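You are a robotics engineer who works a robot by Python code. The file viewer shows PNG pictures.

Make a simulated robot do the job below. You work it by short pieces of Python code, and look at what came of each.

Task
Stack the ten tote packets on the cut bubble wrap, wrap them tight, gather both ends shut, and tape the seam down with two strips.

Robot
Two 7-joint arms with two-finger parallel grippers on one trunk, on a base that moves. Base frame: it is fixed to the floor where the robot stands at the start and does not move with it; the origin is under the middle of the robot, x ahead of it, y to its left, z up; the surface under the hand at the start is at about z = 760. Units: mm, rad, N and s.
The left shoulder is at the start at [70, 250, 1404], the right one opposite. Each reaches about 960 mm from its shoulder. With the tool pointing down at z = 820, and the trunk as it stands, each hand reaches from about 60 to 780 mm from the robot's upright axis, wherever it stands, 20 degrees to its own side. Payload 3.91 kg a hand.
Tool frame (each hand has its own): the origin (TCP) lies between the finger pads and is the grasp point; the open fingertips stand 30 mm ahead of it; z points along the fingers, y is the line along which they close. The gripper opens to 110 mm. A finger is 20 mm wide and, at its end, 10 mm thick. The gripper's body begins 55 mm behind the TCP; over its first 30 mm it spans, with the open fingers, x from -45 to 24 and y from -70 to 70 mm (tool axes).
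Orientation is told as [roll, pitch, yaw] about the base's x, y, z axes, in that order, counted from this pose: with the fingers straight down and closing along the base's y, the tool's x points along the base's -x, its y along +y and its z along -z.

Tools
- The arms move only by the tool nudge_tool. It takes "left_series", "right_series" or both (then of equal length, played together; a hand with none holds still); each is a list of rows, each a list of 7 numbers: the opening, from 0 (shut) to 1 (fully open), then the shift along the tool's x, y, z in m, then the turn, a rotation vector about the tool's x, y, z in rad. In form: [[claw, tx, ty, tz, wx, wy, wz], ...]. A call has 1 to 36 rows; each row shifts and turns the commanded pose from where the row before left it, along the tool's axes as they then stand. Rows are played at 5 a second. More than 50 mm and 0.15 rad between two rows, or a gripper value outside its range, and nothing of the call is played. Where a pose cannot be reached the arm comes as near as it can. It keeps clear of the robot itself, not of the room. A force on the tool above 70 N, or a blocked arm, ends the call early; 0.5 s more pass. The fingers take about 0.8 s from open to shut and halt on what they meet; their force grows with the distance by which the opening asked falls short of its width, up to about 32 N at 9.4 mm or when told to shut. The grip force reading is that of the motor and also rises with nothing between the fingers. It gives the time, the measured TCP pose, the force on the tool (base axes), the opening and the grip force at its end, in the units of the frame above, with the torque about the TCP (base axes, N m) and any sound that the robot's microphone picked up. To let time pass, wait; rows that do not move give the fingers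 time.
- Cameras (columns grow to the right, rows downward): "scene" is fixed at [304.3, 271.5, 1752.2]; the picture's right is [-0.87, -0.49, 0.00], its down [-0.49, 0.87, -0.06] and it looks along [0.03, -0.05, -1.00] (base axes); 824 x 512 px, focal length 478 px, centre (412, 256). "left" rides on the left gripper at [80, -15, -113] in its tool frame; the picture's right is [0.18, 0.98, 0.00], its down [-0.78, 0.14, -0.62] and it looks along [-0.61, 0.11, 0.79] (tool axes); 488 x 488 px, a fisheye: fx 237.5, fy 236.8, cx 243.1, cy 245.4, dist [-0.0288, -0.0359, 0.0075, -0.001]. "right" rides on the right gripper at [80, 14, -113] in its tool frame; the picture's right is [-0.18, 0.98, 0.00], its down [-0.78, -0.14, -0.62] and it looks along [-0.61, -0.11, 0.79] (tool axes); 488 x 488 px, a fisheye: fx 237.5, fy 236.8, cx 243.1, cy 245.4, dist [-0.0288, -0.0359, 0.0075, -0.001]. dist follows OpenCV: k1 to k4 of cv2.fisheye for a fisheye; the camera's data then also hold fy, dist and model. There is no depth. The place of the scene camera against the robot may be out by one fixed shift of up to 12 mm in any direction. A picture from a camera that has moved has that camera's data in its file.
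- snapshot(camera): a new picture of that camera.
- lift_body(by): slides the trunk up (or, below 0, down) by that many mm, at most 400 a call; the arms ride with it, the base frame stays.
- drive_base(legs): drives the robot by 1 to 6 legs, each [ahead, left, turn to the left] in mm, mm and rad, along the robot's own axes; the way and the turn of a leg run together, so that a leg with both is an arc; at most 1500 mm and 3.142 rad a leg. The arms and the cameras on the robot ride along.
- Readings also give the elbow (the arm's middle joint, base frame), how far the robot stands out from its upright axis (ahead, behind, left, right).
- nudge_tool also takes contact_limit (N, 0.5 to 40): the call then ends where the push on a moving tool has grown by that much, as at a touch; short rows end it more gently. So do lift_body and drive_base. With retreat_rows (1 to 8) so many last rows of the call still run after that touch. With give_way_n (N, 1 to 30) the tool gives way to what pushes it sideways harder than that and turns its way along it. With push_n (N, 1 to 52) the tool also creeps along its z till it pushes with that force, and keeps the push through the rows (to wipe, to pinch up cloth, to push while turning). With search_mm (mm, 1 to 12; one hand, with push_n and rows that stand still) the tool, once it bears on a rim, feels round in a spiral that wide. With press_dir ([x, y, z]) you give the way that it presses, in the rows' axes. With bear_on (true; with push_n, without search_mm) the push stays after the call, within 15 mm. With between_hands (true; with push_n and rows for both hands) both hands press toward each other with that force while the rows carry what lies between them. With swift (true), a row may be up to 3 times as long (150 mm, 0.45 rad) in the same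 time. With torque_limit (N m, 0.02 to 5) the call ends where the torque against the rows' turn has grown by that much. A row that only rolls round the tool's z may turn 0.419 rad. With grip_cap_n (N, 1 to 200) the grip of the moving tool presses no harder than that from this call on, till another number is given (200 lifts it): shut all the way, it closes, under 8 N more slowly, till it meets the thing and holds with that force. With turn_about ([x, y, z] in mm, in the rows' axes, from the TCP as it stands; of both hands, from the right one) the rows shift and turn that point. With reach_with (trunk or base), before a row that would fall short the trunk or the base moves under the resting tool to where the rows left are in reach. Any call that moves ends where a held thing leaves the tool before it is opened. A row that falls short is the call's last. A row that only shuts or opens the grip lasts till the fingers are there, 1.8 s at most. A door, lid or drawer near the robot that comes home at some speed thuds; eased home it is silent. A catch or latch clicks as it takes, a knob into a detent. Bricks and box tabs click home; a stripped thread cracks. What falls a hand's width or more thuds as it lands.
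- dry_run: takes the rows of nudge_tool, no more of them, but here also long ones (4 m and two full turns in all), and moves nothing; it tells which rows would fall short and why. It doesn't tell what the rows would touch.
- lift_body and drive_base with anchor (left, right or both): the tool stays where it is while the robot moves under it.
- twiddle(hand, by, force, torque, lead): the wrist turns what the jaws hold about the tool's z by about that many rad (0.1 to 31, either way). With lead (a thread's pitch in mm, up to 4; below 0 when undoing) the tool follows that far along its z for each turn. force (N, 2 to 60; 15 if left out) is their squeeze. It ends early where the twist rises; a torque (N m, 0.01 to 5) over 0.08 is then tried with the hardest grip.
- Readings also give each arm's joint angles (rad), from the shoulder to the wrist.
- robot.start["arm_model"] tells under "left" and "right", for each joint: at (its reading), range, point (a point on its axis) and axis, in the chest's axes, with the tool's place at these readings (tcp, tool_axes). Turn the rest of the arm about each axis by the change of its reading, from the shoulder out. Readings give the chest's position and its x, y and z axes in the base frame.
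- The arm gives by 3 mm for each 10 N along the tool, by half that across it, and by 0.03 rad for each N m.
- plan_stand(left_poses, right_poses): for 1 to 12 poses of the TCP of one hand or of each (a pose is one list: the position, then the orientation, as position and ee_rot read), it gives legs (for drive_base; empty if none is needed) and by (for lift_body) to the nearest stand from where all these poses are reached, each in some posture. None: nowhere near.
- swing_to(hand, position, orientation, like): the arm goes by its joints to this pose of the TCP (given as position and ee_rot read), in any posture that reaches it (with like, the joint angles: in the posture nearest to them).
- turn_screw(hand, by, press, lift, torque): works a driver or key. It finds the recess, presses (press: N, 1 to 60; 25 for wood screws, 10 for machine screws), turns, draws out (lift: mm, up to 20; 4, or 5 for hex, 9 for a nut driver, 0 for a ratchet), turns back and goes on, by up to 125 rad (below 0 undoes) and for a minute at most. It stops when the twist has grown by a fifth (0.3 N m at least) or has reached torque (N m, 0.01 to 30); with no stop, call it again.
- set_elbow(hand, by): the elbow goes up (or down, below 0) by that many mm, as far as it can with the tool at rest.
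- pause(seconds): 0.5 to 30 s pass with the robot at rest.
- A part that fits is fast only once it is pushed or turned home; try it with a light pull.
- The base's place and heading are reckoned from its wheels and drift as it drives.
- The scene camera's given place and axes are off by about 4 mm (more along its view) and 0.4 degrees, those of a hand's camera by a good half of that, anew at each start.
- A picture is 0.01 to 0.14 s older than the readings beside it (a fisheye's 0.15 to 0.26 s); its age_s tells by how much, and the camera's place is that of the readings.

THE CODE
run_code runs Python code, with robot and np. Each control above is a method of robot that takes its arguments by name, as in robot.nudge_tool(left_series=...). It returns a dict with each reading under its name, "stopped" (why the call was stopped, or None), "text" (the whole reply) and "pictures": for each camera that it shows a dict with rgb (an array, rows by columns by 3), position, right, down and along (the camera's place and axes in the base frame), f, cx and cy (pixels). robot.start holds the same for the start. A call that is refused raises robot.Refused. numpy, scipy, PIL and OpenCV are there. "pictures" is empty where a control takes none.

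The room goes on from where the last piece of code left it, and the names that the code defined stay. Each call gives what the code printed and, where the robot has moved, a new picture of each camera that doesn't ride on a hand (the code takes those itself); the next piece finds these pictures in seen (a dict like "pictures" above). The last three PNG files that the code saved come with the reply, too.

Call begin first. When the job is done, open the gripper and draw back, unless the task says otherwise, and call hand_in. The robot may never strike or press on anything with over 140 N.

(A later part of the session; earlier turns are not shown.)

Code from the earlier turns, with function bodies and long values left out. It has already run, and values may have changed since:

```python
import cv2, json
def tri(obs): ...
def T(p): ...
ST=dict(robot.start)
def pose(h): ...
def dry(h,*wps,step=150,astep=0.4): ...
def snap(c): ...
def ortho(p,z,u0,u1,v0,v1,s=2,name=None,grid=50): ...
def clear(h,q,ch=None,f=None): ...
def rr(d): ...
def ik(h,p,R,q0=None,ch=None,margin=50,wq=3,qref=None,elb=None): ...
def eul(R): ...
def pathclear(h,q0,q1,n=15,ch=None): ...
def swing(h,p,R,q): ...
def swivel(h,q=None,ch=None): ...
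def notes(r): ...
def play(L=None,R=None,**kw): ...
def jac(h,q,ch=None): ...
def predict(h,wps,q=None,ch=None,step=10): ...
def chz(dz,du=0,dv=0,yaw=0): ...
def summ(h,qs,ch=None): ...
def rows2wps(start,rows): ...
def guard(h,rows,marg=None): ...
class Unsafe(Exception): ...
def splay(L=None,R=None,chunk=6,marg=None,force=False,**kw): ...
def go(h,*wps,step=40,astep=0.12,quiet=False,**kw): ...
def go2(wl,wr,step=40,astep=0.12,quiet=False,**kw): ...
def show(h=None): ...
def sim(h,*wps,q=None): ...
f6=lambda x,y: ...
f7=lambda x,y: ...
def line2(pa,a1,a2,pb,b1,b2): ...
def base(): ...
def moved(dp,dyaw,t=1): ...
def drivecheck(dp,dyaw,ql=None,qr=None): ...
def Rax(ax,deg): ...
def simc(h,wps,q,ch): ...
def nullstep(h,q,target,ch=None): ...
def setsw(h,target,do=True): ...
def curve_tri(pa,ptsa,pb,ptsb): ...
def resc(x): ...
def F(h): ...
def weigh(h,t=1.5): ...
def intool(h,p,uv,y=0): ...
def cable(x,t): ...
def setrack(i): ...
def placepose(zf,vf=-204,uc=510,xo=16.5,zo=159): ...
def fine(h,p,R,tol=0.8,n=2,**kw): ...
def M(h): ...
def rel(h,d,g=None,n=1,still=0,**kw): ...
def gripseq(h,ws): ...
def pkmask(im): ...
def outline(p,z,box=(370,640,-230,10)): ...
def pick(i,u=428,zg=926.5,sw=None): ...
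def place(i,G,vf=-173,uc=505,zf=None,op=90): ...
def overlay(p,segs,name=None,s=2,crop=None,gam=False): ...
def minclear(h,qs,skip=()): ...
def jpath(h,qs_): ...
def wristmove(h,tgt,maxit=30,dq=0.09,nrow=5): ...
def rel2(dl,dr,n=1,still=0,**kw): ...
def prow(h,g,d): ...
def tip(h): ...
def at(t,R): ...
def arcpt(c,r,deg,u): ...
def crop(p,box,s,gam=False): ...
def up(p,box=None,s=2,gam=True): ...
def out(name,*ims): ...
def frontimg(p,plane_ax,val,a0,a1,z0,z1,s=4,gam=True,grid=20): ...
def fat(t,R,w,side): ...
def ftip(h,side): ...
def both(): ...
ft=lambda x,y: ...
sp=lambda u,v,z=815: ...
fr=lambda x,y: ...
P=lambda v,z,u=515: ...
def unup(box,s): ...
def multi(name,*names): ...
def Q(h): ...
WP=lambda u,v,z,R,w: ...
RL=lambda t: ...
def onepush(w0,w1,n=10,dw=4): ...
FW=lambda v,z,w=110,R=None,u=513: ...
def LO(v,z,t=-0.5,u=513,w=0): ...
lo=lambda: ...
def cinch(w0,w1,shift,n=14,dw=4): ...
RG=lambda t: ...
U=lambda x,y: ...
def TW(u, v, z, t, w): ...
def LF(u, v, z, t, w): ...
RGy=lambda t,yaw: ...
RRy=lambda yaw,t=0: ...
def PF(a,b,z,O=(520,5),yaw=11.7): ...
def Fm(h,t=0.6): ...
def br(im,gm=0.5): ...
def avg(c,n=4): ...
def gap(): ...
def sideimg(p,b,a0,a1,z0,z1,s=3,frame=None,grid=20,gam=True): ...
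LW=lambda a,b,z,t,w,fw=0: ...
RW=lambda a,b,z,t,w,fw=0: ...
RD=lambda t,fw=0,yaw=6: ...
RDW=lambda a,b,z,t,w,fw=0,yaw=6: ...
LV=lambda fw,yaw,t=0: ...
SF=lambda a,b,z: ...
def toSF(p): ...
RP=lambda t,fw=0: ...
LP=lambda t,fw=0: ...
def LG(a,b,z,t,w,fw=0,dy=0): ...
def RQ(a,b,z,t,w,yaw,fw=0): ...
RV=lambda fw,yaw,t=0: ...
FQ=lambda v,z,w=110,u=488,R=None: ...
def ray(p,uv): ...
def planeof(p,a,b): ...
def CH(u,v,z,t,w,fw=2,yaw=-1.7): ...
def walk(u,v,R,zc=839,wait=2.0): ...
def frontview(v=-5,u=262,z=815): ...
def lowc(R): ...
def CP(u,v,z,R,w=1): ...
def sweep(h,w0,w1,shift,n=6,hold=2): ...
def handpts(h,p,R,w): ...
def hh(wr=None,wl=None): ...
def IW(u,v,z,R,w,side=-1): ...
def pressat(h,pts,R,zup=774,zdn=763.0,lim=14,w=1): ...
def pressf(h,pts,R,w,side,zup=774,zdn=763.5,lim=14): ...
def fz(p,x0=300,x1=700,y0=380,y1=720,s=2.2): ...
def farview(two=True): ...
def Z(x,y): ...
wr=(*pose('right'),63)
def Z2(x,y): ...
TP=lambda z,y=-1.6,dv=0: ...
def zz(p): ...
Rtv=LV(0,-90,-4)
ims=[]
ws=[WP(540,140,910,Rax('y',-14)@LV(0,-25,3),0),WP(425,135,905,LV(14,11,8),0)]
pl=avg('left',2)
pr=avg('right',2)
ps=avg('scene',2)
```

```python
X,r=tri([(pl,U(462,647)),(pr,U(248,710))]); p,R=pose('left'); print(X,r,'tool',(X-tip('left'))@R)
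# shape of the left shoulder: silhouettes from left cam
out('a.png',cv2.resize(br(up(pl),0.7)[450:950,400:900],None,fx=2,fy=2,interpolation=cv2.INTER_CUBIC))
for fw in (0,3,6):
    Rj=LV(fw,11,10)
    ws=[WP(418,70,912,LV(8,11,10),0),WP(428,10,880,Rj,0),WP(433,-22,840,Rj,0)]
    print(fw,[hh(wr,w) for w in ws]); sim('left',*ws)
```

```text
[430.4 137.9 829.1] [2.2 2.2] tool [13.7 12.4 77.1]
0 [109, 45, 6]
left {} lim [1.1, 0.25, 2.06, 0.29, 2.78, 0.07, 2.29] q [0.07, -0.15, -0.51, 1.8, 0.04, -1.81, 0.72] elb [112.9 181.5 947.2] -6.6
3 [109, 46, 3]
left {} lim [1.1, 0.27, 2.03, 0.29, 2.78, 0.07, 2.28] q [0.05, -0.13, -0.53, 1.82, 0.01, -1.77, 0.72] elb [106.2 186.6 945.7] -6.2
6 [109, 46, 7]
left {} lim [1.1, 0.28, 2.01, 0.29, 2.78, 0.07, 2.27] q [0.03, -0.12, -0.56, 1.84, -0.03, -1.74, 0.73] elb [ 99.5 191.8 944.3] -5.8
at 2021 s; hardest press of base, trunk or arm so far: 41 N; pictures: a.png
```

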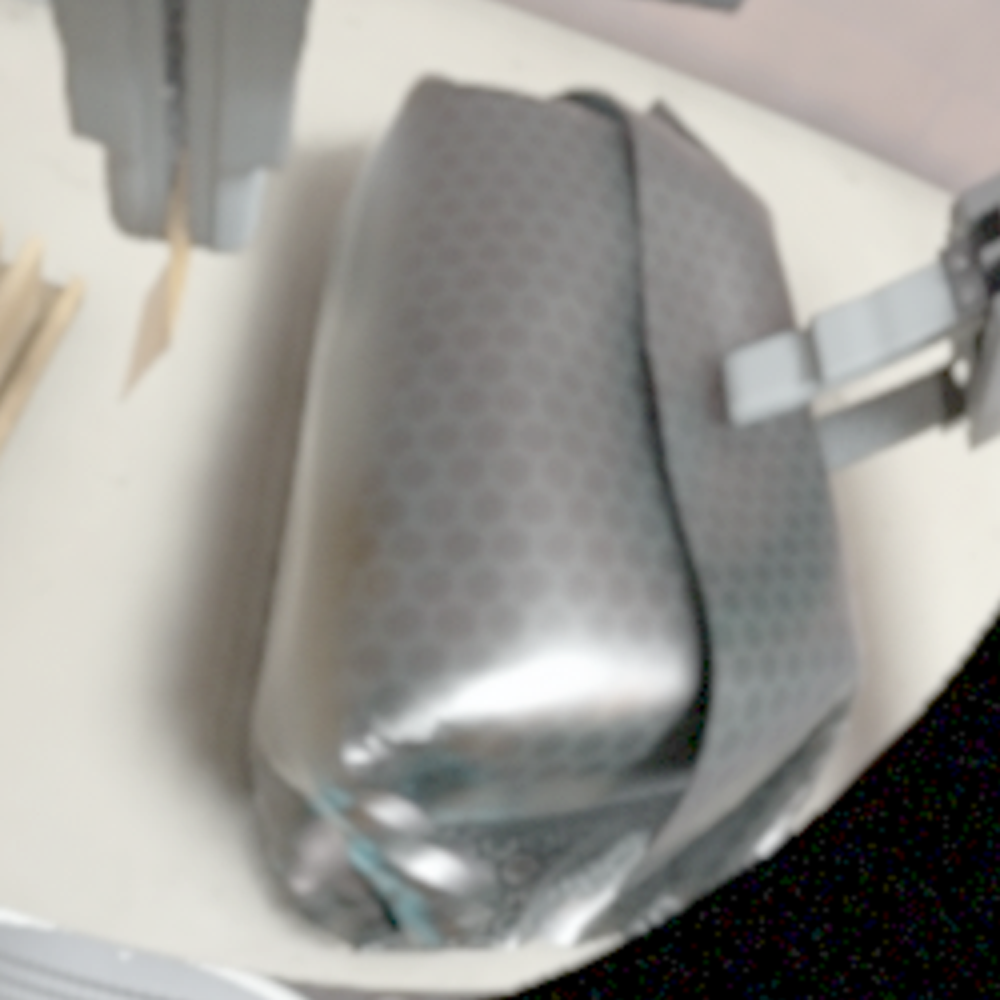

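```python
setsw('left',34)
show('left')
for fw in (3,8):
    sim('left',WP(412,100,917,LV(10,11,5),0),WP(412,58,916,LV(fw,11,5),0))
for t in (10,16,22,28):
    print(t,[hh((wr[0]+np.array([du,du*0.19,0]),wr[1],63),WP(431,-25,840,LV(2,11,t),0)) for du in (0,10,20)])
```

```text
left swivel 32.9 dz 44.1
left p [416.2 140.2 936.9] z [0.26, -0.1, -0.96] y [-0.15, 0.98, -0.14] F [-0.8  1.2  0.5] w 1.8 gf 32.0 elb [137.6 418.  981. ] sw 32.9 q [0.15, 0.46, -0.66, 2.22, 0.36, -1.75, 1.02] {}
left {} lim [1.3, 0.64, 1.83, 0.29, 2.46, 0.01, 1.91] q [0.27, 0.24, -0.73, 2.08, 0.4, -1.99, 1.09] elb [187.5 329.4 966. ] 23.2
left {} lim [1.3, 0.66, 1.79, 0.29, 2.5, 0.06, 1.9] q [0.25, 0.26, -0.78, 2.12, 0.32, -1.95, 1.1] elb [181.8 337.  965.9] 24.1
10 [1, 2, 11]
16 [5, 6, 13]
22 [15, 16, 20]
28 [25, 26, 29]
at 2025 s; hardest press of base, trunk or arm so far: 41 N; pictures: scene
```

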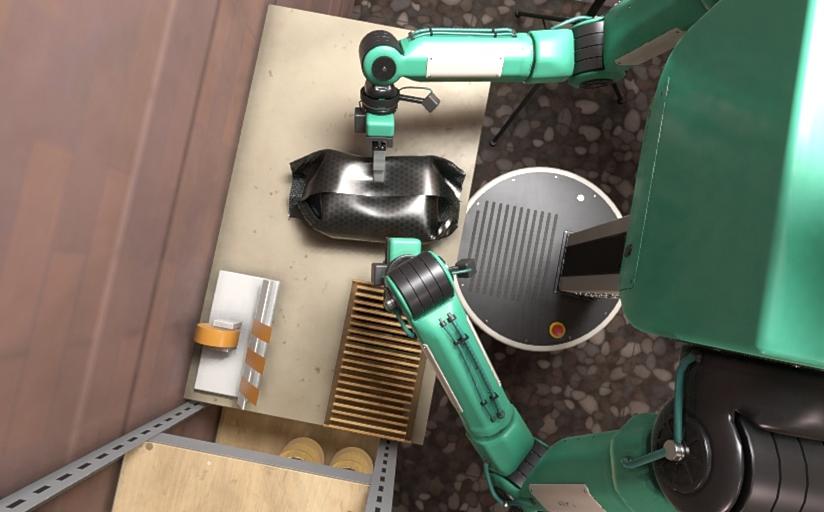

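```python
def SL(v,z,u0=431.,v0=-11.5): return np.array([u0-(v-v0)*0.194,v,z])
Rj0=LV(10,11,4)
e=np.array([0,12,77.])
def endpose(v,z,R): return WP(*(SL(v,z)-R@e),R,0)
ws=[endpose(100,837,Rj0),endpose(80,836,Rj0)]
sim('left',*ws); dry('left',*ws,endpose(70,835,Rj0))
go('left',*ws,step=8,quiet=True)
def lz(p,x0=330,x1=800,y0=480,y1=880,s=2): return cv2.resize(br(up(p),0.7)[y0:y1,x0:x1],None,fx=s,fy=s,interpolation=cv2.INTER_CUBIC)
a=avg('left',2)
go('left',endpose(70,835,Rj0),step=3,quiet=True)
b=avg('left',2); print(tip('left'),F('left'))
out('a.png',lz(a),lz(b))
out('b.png',br(up(snap('right')),0.8)[450:900,0:600])
```

```text
left {} lim [1.3, 0.69, 1.77, 0.29, 2.5, 0.07, 1.9] q [0.22, 0.29, -0.79, 2.16, 0.28, -1.94, 1.11] elb [168.9 350.7 965.8] 24.8
every row is in reach
[403.3  61.1 911.4] [ 1.2 -0.9 -0.1]
at 2031 s; hardest press of base, trunk or arm so far: 41 N; pictures: scene, a.png, b.png
```

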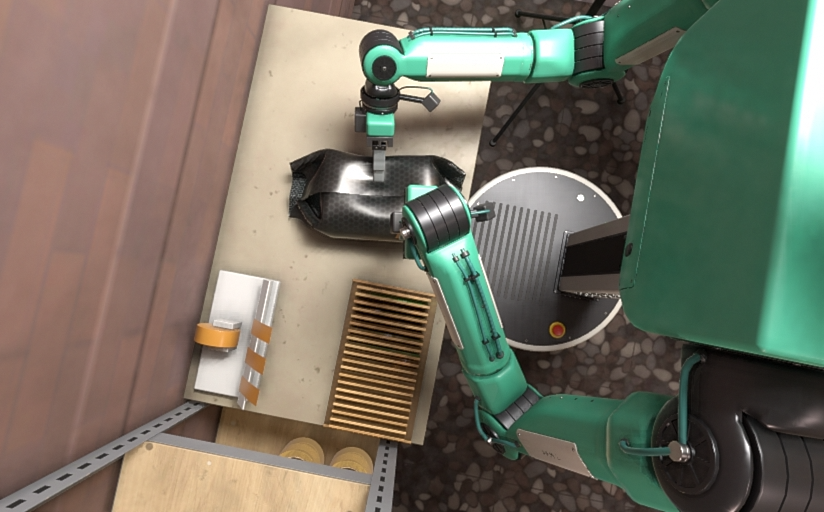

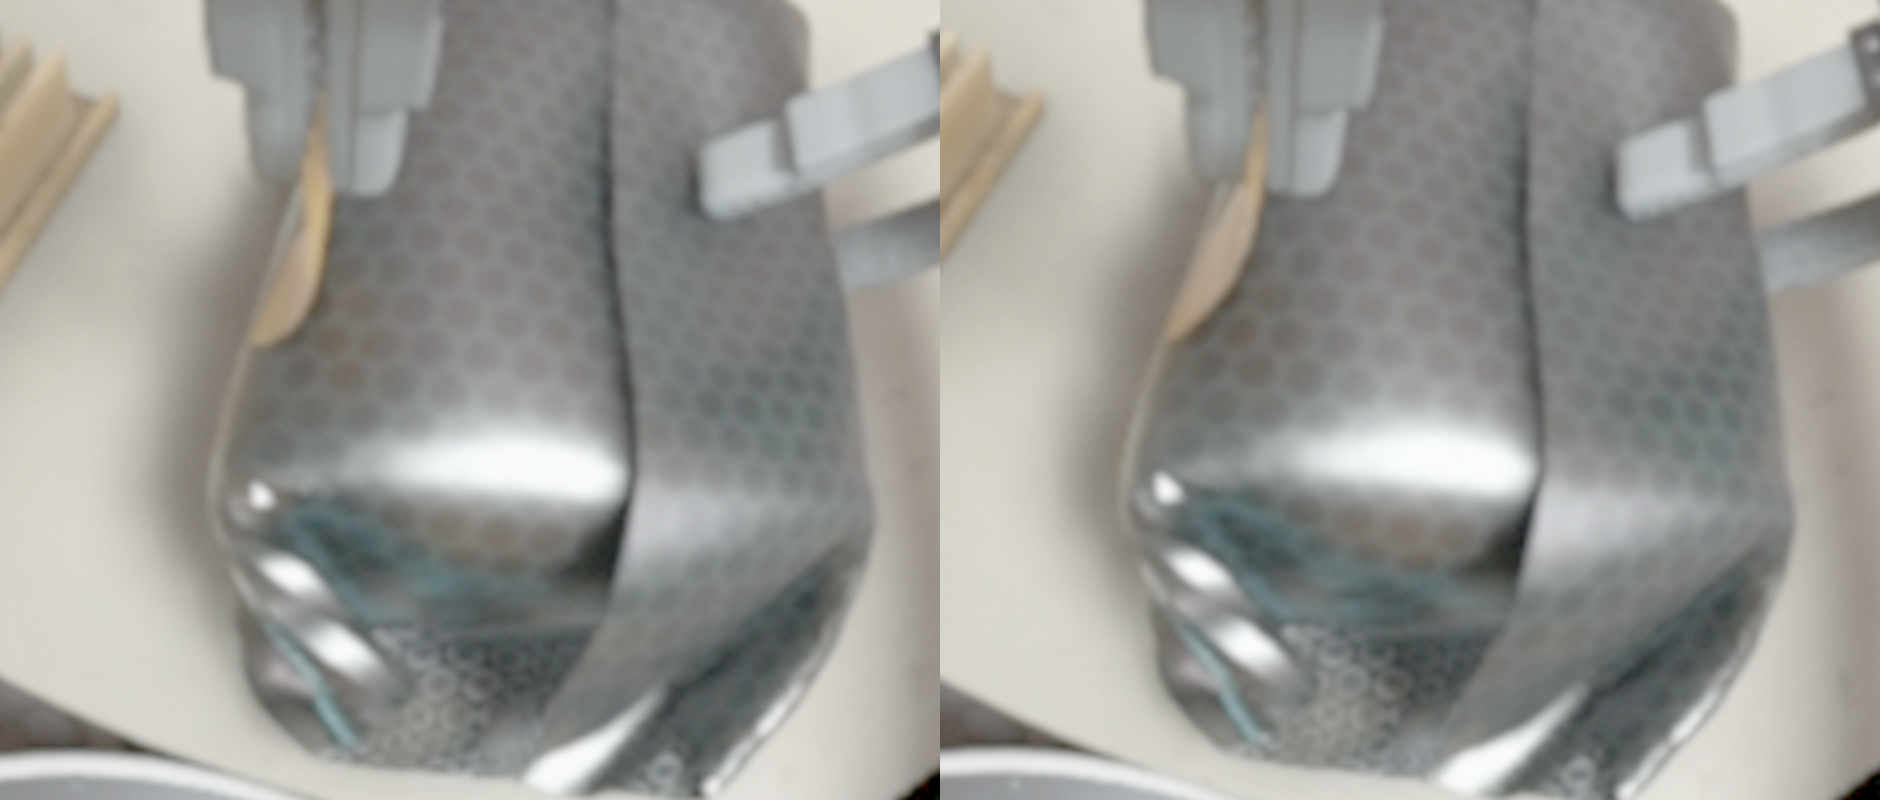

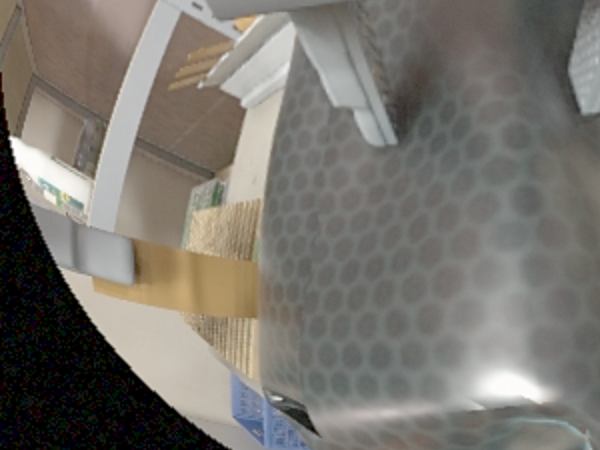

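```python
ax=np.array([0.982,0.191,0])
def onsec(p,xy,s=-15.,u0=431.,v0=-11.5,x0=330,y0=480,k=2):
    d=ray(p,U(x0+xy[0]/k,y0+xy[1]/k)); o=p['position']; c=np.array([u0,v0,0])+s*ax
    return np.round(o+d*((c-o)@ax)/(d@ax),1)
print(onsec(a,(252,345)),onsec(a,(300,325)),onsec(a,(325,240)),'|',onsec(b,(228,338)),onsec(b,(300,270)))
Rj1=LV(7,11,6)
go('left',WP(*(SL(42,900)+[-7,0,0]),Rj1,0),step=4,astep=0.03,quiet=True)
c=avg('left',2); print(tip('left'),F('left'))
go('left',WP(*(SL(27,887)+[-4,0,0]),LV(5,11,8),0),step=4,astep=0.03,quiet=True)
d=avg('left',2); print(tip('left'),F('left'))
out('a.png',lz(c,x0=280,x1=750),lz(d,x0=280,x1=750))
```

```text
[398.5  76.8 835.1] [400.5  66.7 850. ] [400.8  65.  886.3] | [398.9  75.2 832.7] [401.7  60.7 870.8]
[412.2  41.5 901.6] [ 0.6 -0.1 -0.1]
[422.   27.5 885.3] [-1.4  0.3 -0.4]
at 2035 s; hardest press of base, trunk or arm so far: 41 N; pictures: scene, a.png
```

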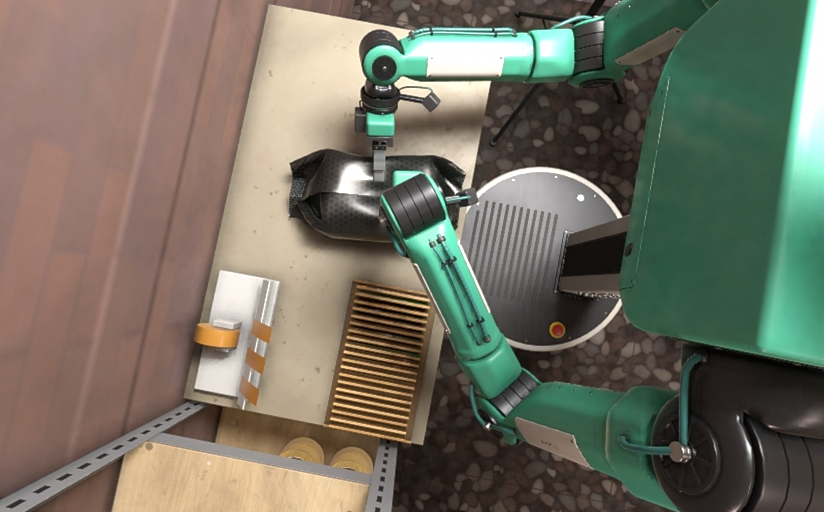

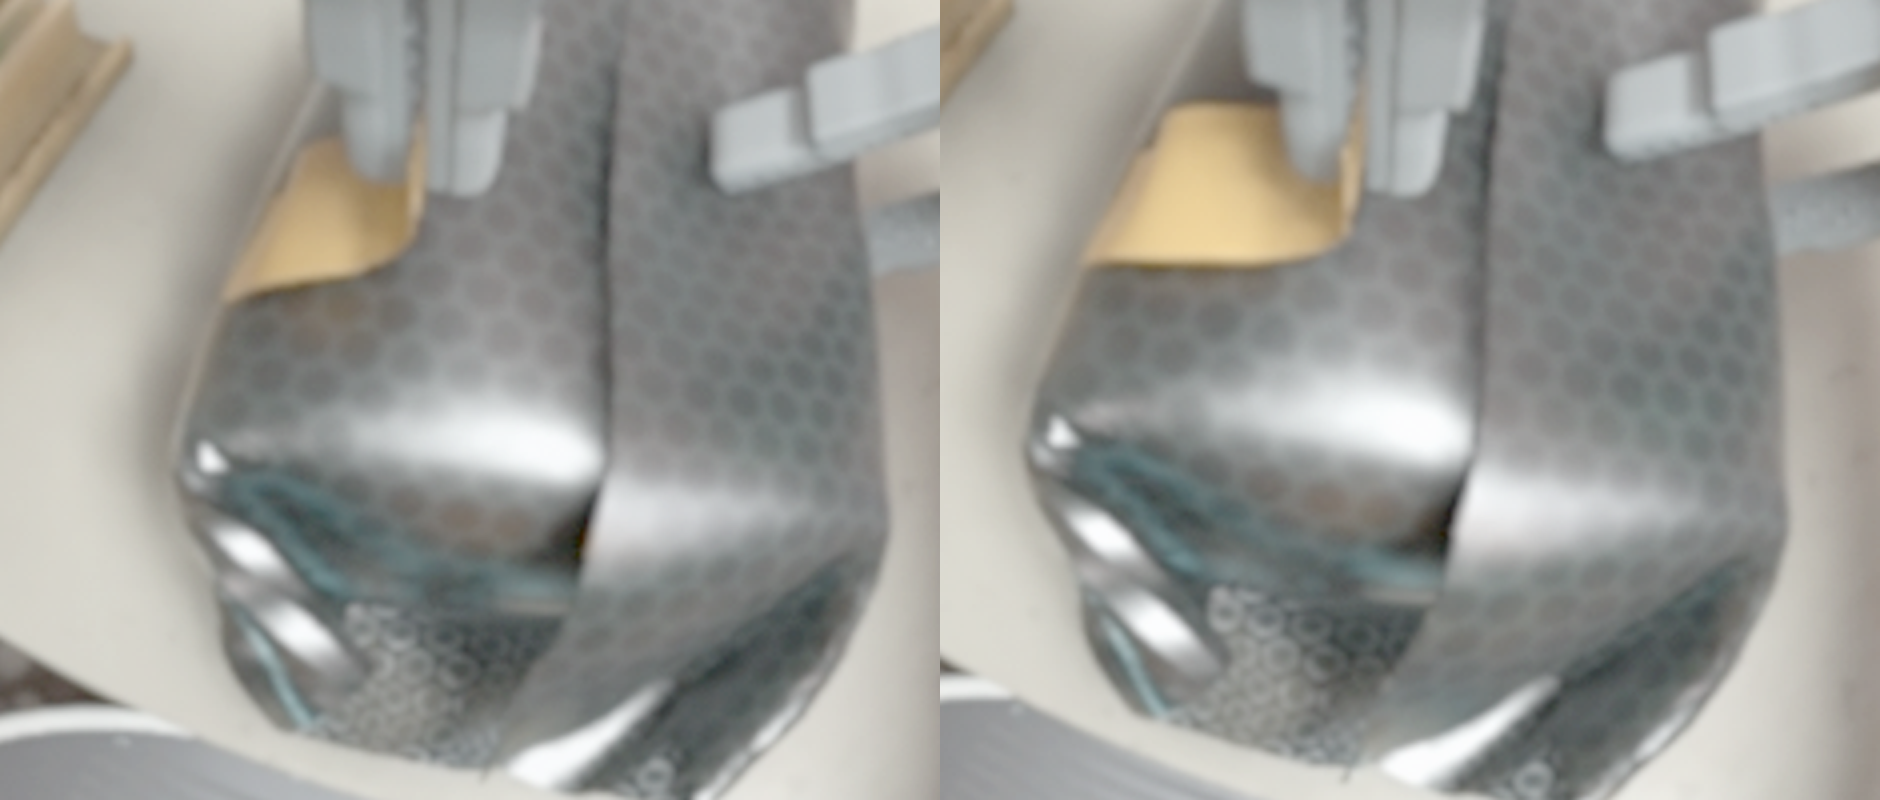

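```python
print(onsec(c,(228,300),x0=280),onsec(d,(145,266),x0=280))
go('left',WP(*(SL(17,875)+[-2,0,0]),LV(3,11,10),0),step=4,astep=0.03,quiet=True)
c=avg('left',2); print(tip('left'),F('left'))
go('left',WP(*(SL(2,873)+[-1,0,0]),LV(3,11,12),0),step=3,astep=0.03,quiet=True)
d=avg('left',2); print(tip('left'),F('left'))
out('a.png',lz(c,x0=240,x1=710),lz(d,x0=240,x1=710))
ps=avg('scene',2); out('b.png',br(ortho(ps,840,280,700,-150,200,2),0.6))
```

```text
[399.1  73.7 836.6] [399.   74.3 835.7]
[423.1  16.7 876.1] [ 0.3  0.2 -0.7]
[426.    2.7 873.3] [-0.4  0.3 -0.1]
at 2037 s; hardest press of base, trunk or arm so far: 41 N; pictures: scene, a.png, b.png
```

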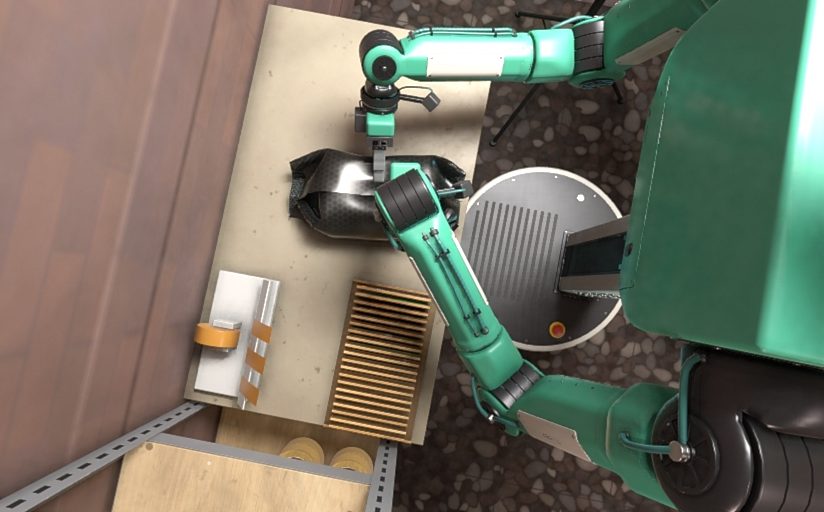

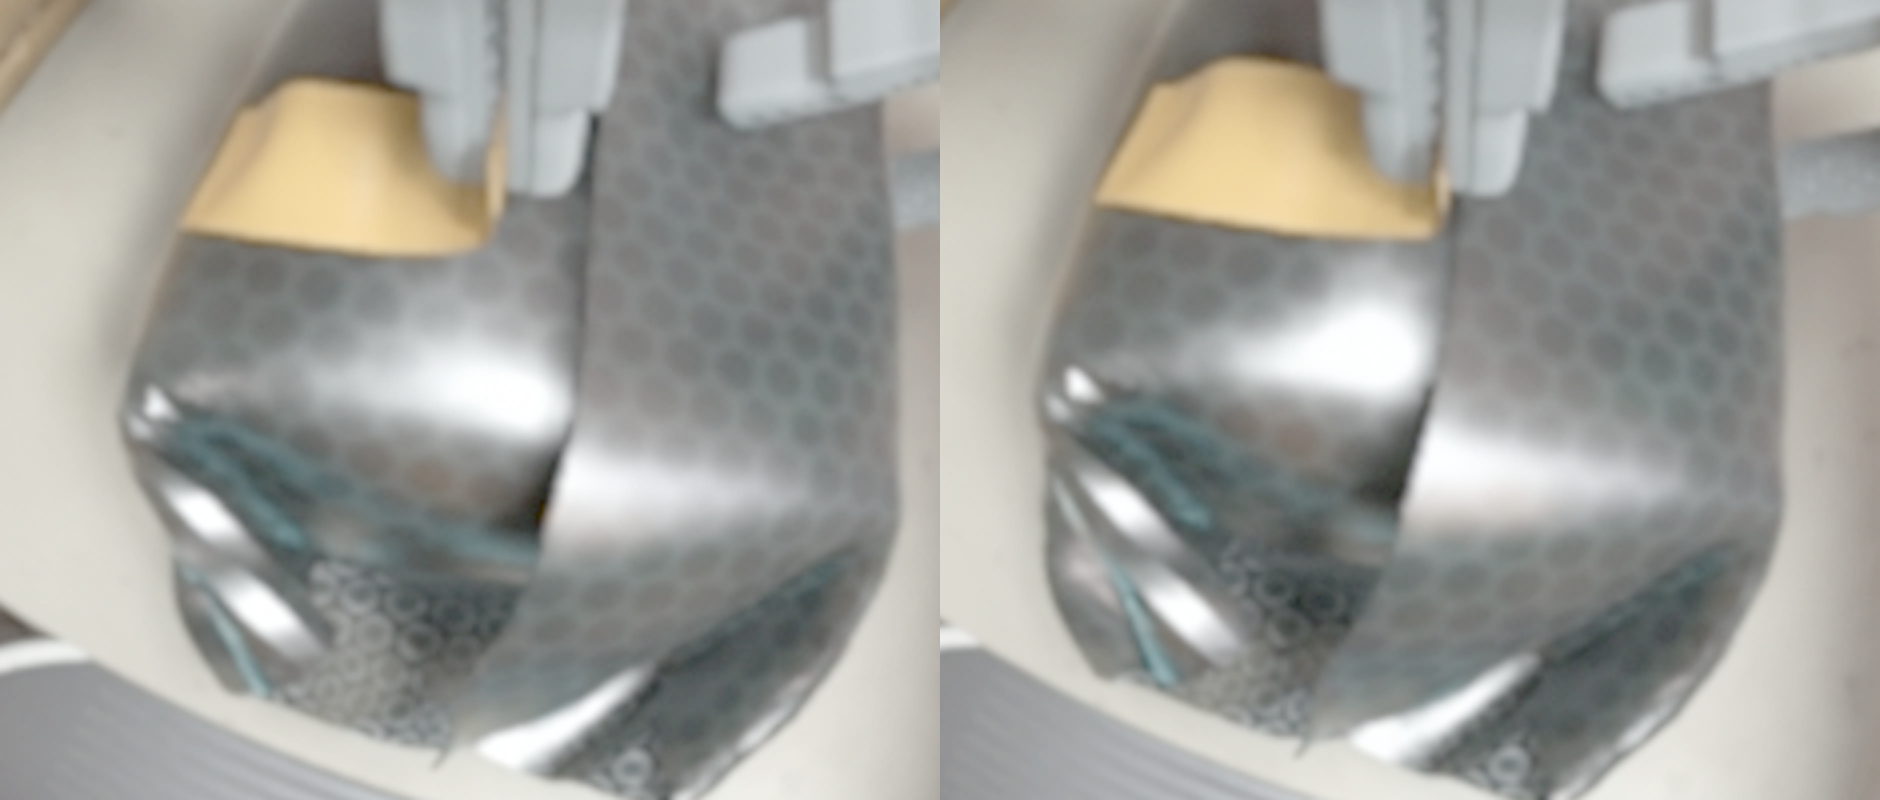

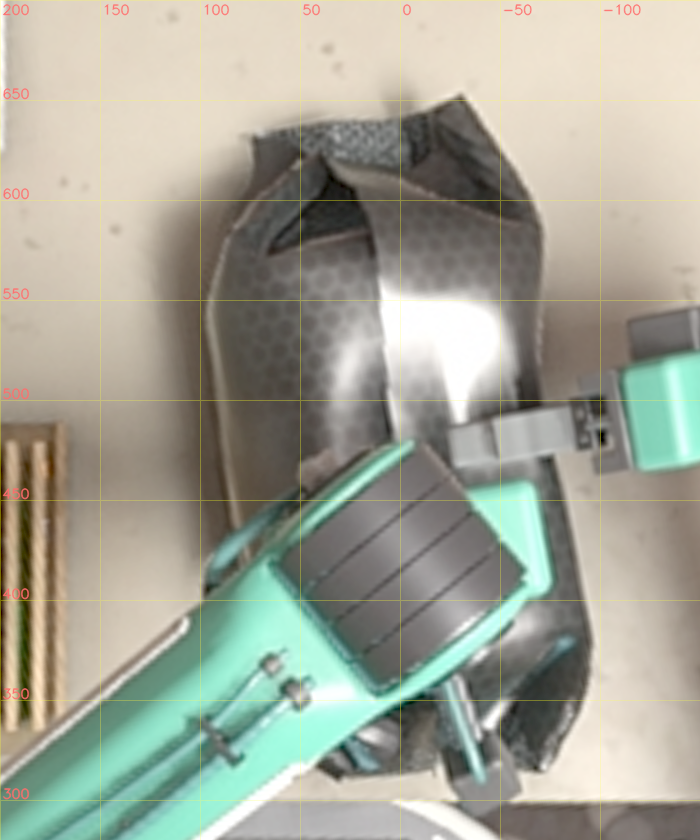

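```python
print(onsec(c,(184,230),x0=240),onsec(d,(157,205),x0=240))
w1=WP(*SL(-10,873),LV(3,11,18),0); w2=WP(*SL(-20,870),LV(3,11,24),0)
print(hh(wr,w1),hh(wr,w2))
go('left',w1,step=3,astep=0.03,quiet=True)
c=avg('left',2); print(tip('left'),F('left'))
go('left',w2,step=3,astep=0.03,quiet=True)
d=avg('left',2); print(tip('left'),F('left'))
out('a.png',lz(c,x0=240,x1=710),lz(d,x0=240,x1=710))
ps=avg('scene',2); out('b.png',br(ortho(ps,840,280,700,-150,200,2),0.6),cv2.resize(br(up(avg('right',2)),0.7)[480:900,100:550],None,fx=2,fy=2,interpolation=cv2.INTER_CUBIC))
```

```text
[399.6  71.2 834.2] [401.5  61.4 837.9]
32 27
[431.5 -10.1 873. ] [-0.2  1.6  0.1]
[431.5 -20.3 870.1] [ 0.3  1.4 -0.3]
at 2040 s; hardest press of base, trunk or arm so far: 41 N; pictures: scene, a.png, b.png
```

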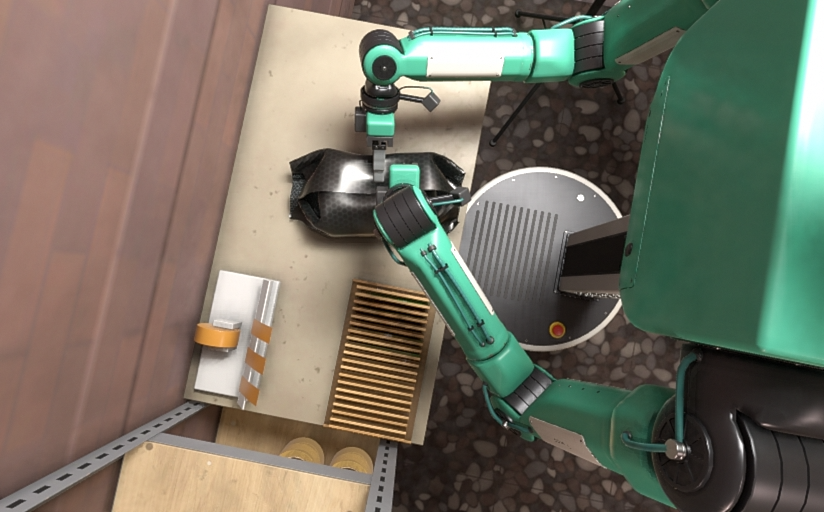

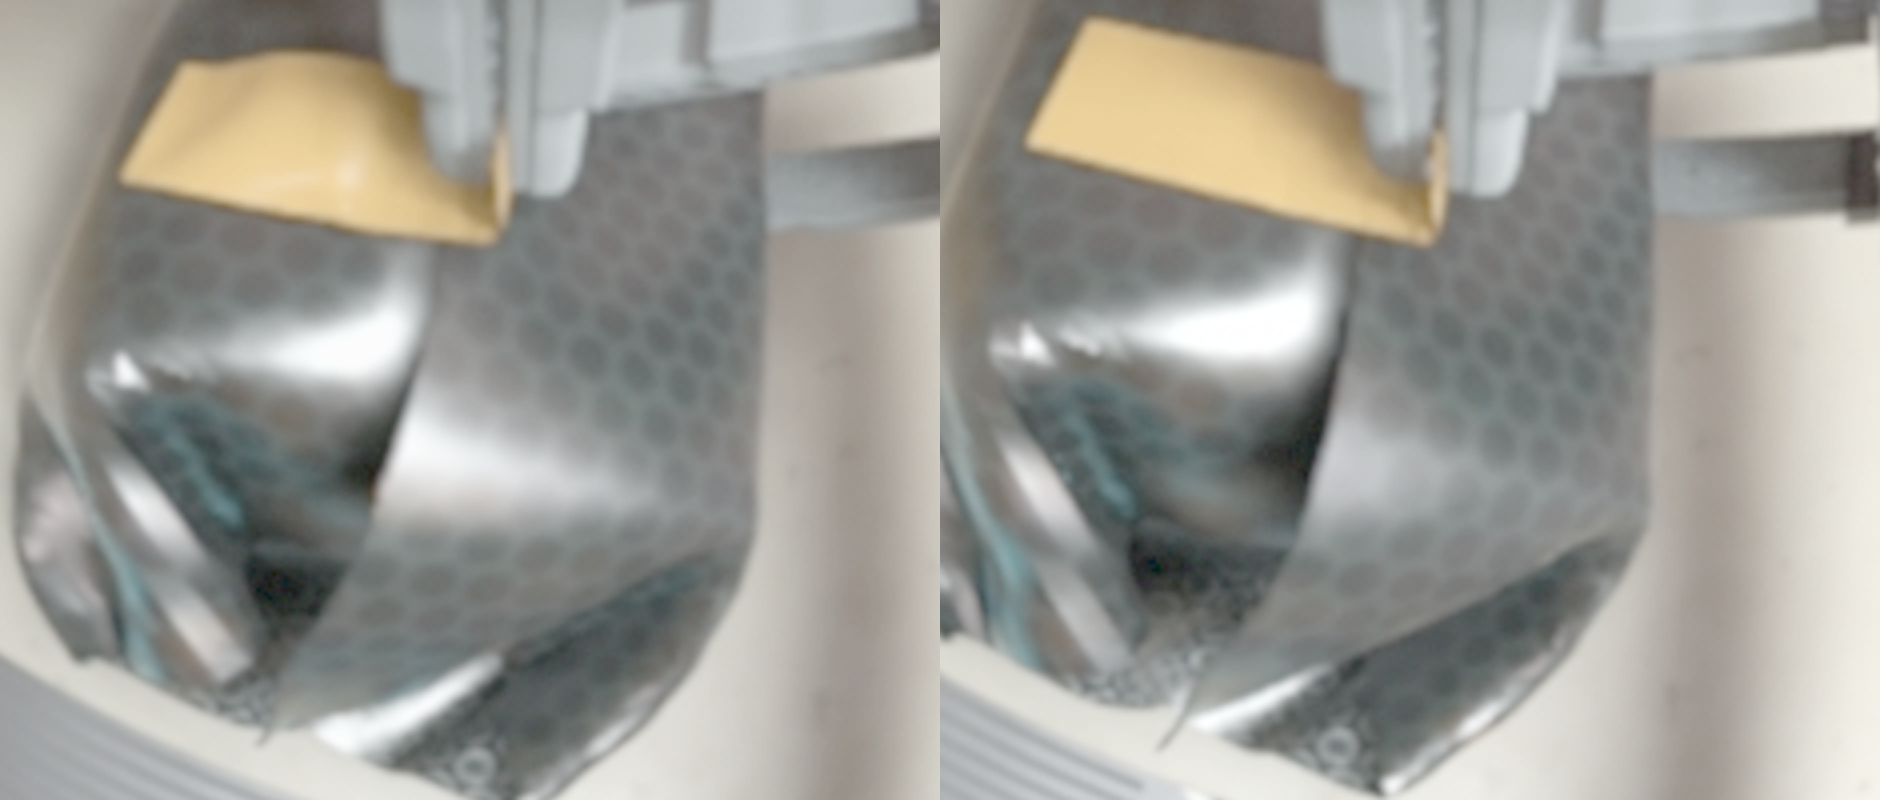

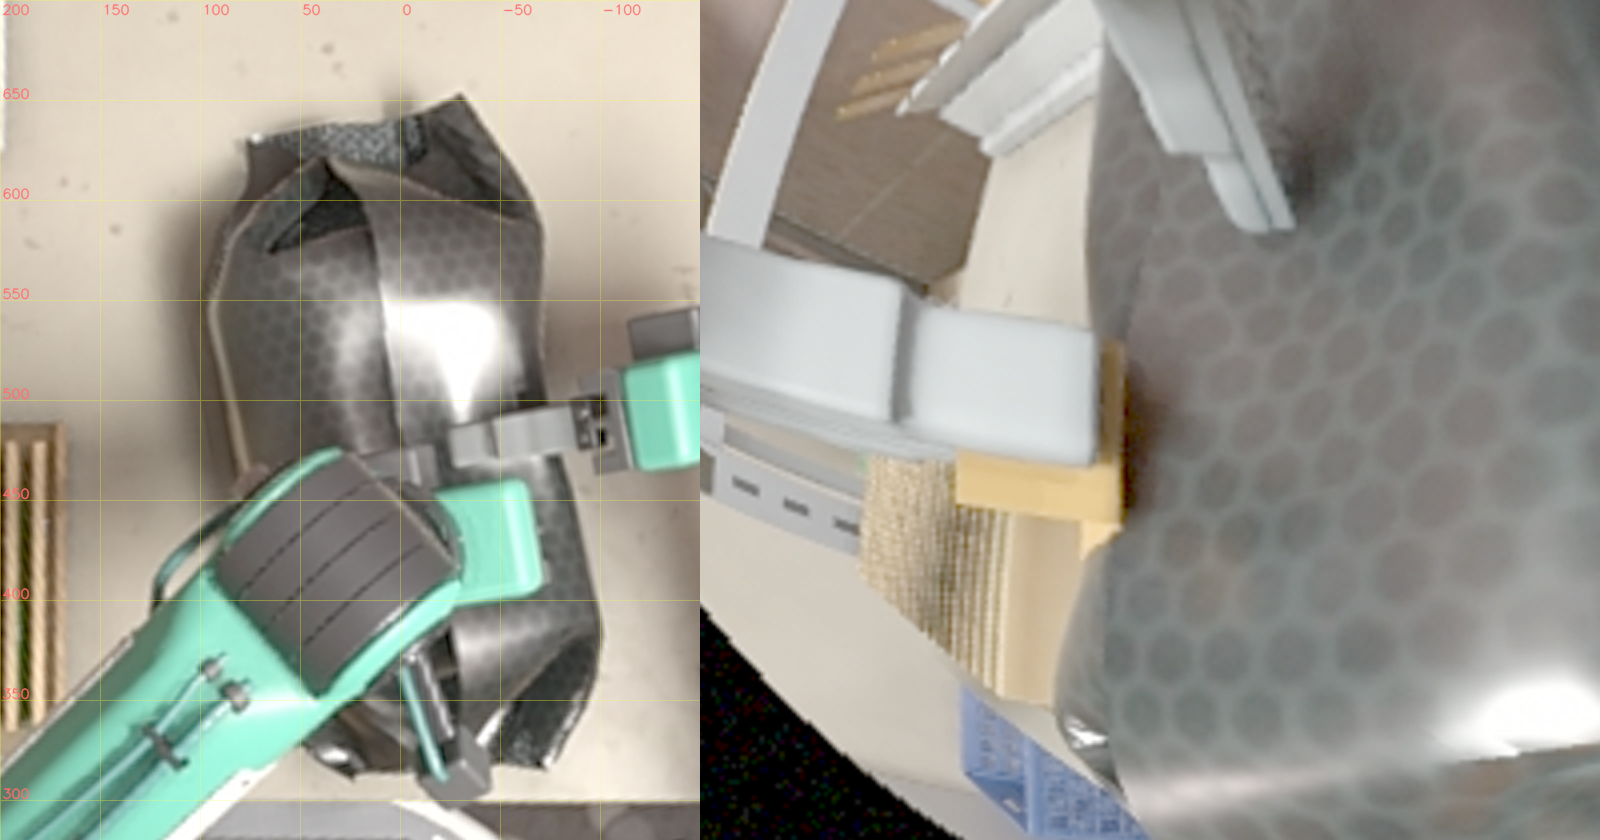

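```python
print(onsec(c,(121,180),x0=240),onsec(d,(87,147),x0=240),onsec(d,(412,235),x0=240))
Rj2=LV(3,11,26)
w=WP(*SL(-21,843),Rj2,0); print(hh(wr,w))
go('left',WP(*SL(-21,856),Rj2,0),step=3,astep=0.03,quiet=True)
c=avg('left',1); print(tip('left'),F('left'))
go('left',WP(*SL(-21,846),Rj2,0),step=2.5,astep=0.03,quiet=True)
d=avg('left',2); print(tip('left'),F('left'))
out('a.png',lz(c,x0=200,x1=670,y0=440,y1=840),lz(d,x0=200,x1=670,y0=440,y1=840))
ps=avg('scene',2); out('b.png',br(ortho(ps,840,280,700,-150,200,2),0.6),cv2.resize(br(up(avg('right',2)),0.7)[480:900,100:550],None,fx=2,fy=2,interpolation=cv2.INTER_CUBIC))
```

```text
[403.8  49.5 845. ] [404.9  43.9 839.6] [416.5 -15.5 855. ]
26
[434.4 -20.1 855.6] [-0.4 -0.3  0.5]
[432.3 -21.2 844.8] [ 0.   0.4 -0.1]
at 2042 s; hardest press of base, trunk or arm so far: 41 N; pictures: scene, a.png, b.png
```

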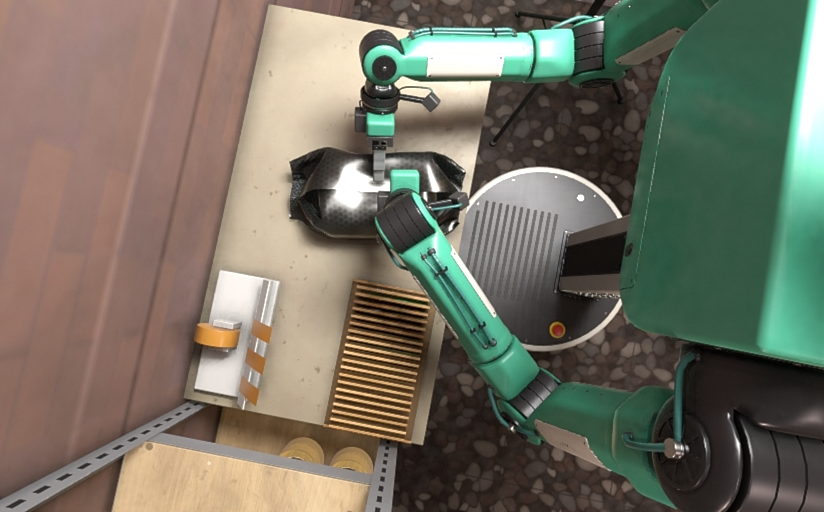

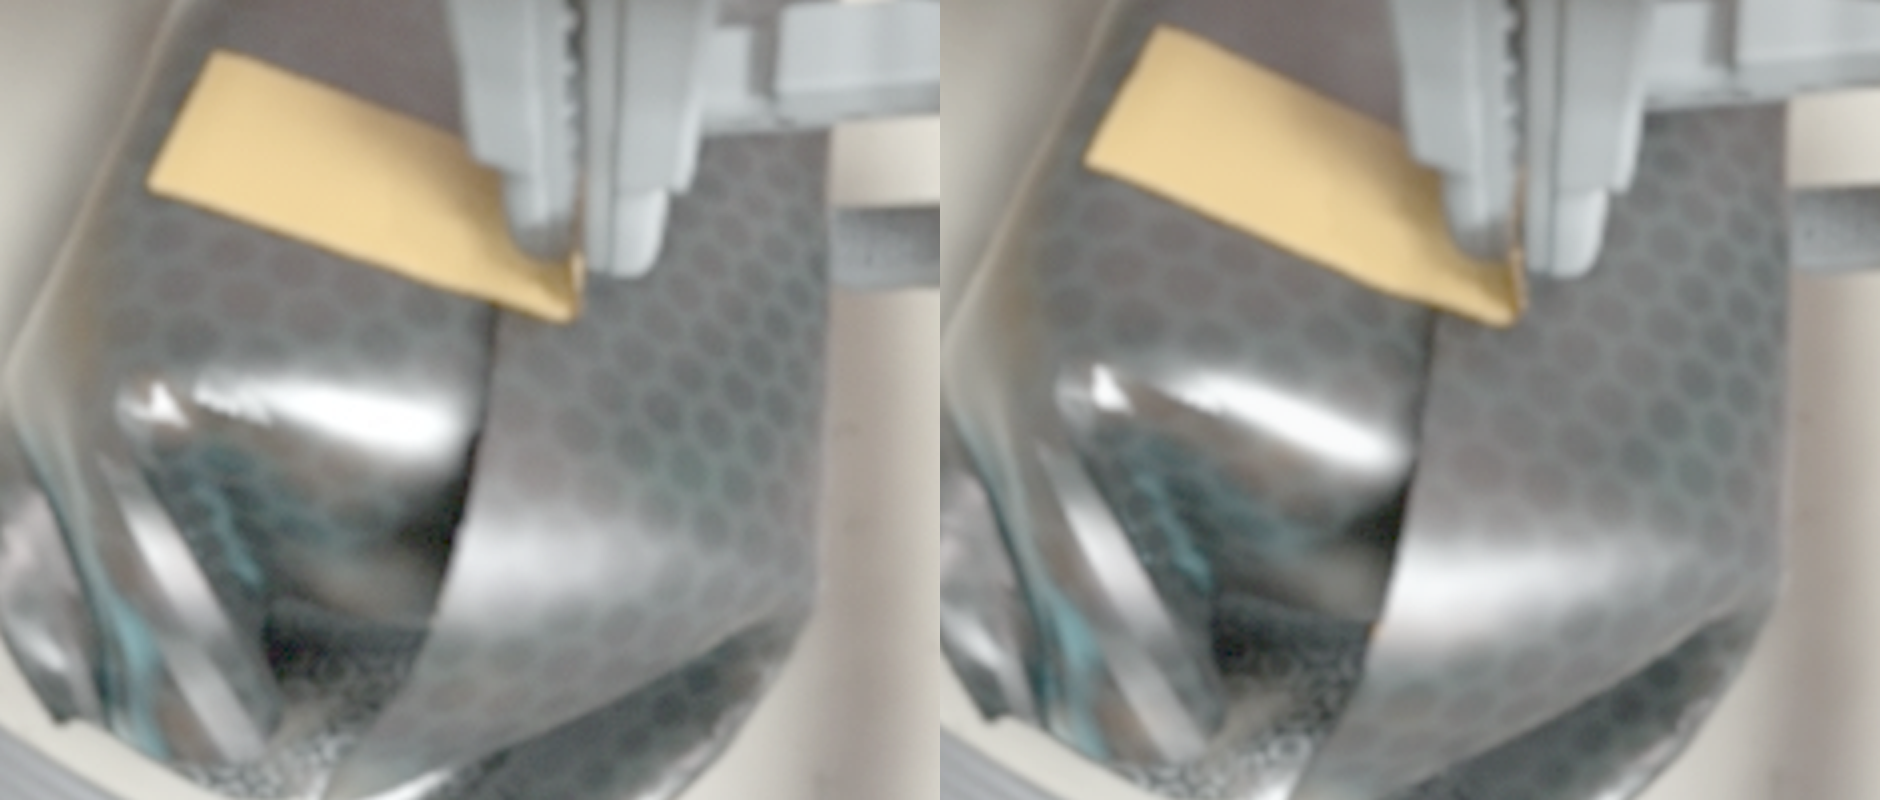

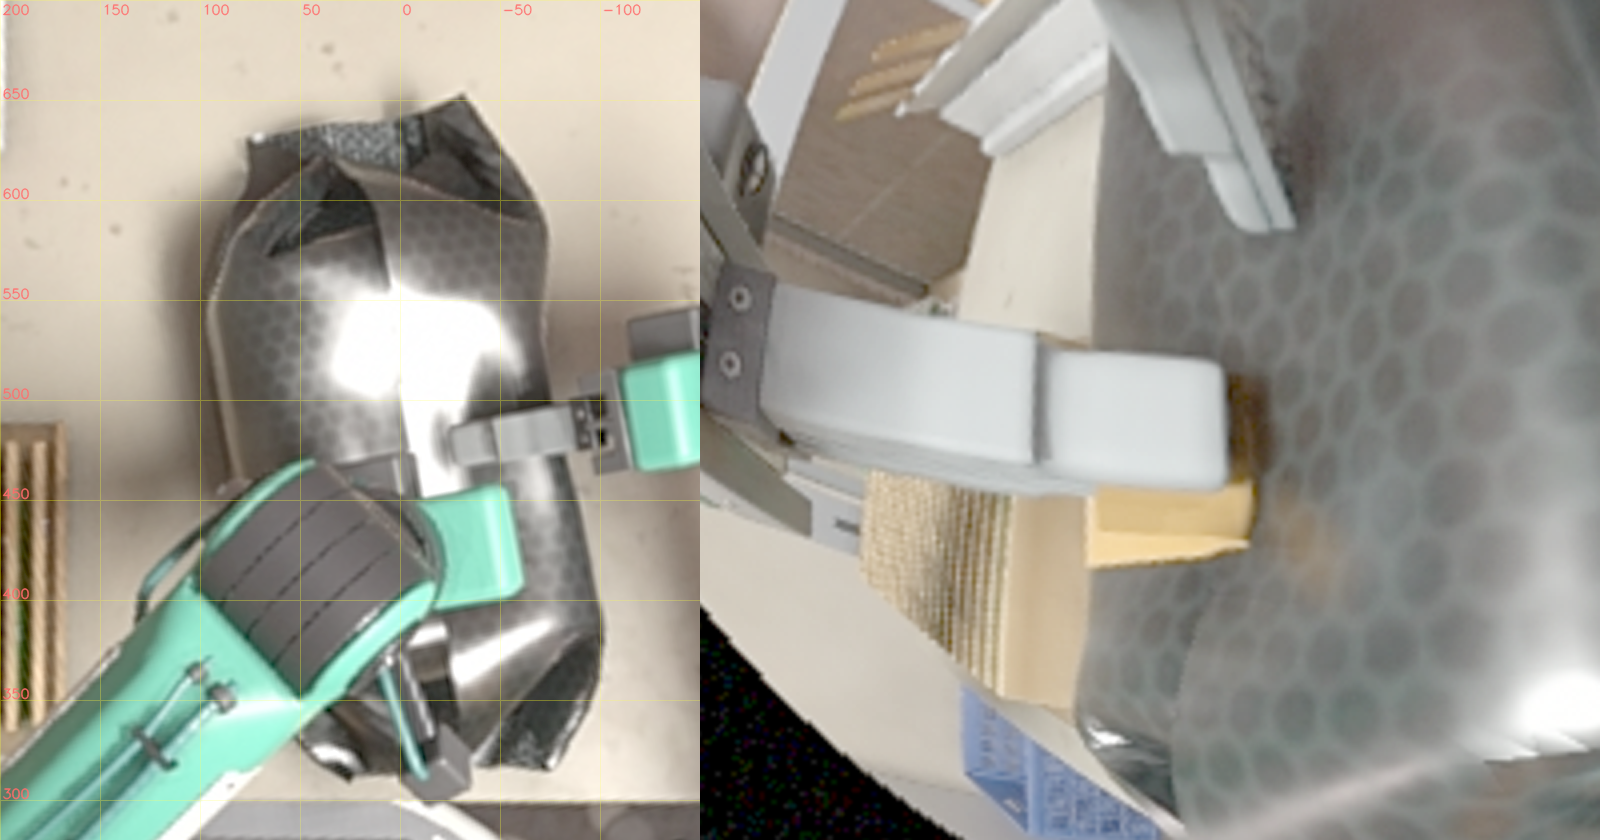

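```python
r=rel('left',(0,0,-5),n=2,contact_limit=3)
print(tip('left'),F('left'))
rel('left',(0,0,4),n=1)
rel('left',(0,0,0),g=10,n=1,still=2)
print(tip('left'),F('left'),ST['left_width'])
d=avg('left',2)
out('a.png',lz(d,x0=200,x1=670,y0=440,y1=840),cv2.resize(br(up(avg('right',2)),0.7)[480:900,100:550],None,fx=2,fy=2,interpolation=cv2.INTER_CUBIC))
```

```text
NOTE: ["stopped in row 2 (left hand): the force on the tool changed by as much as was asked; the commanded pose now lies on the row's line, as far along as the tool got"]
[433.3 -21.9 844.7] [0.8 0.7 2.8]
[432.9 -20.5 847.2] [ 0.3  0.5 -0.3] 9.0
at 2045 s; hardest press of base, trunk or arm so far: 41 N; pictures: scene, a.png
```

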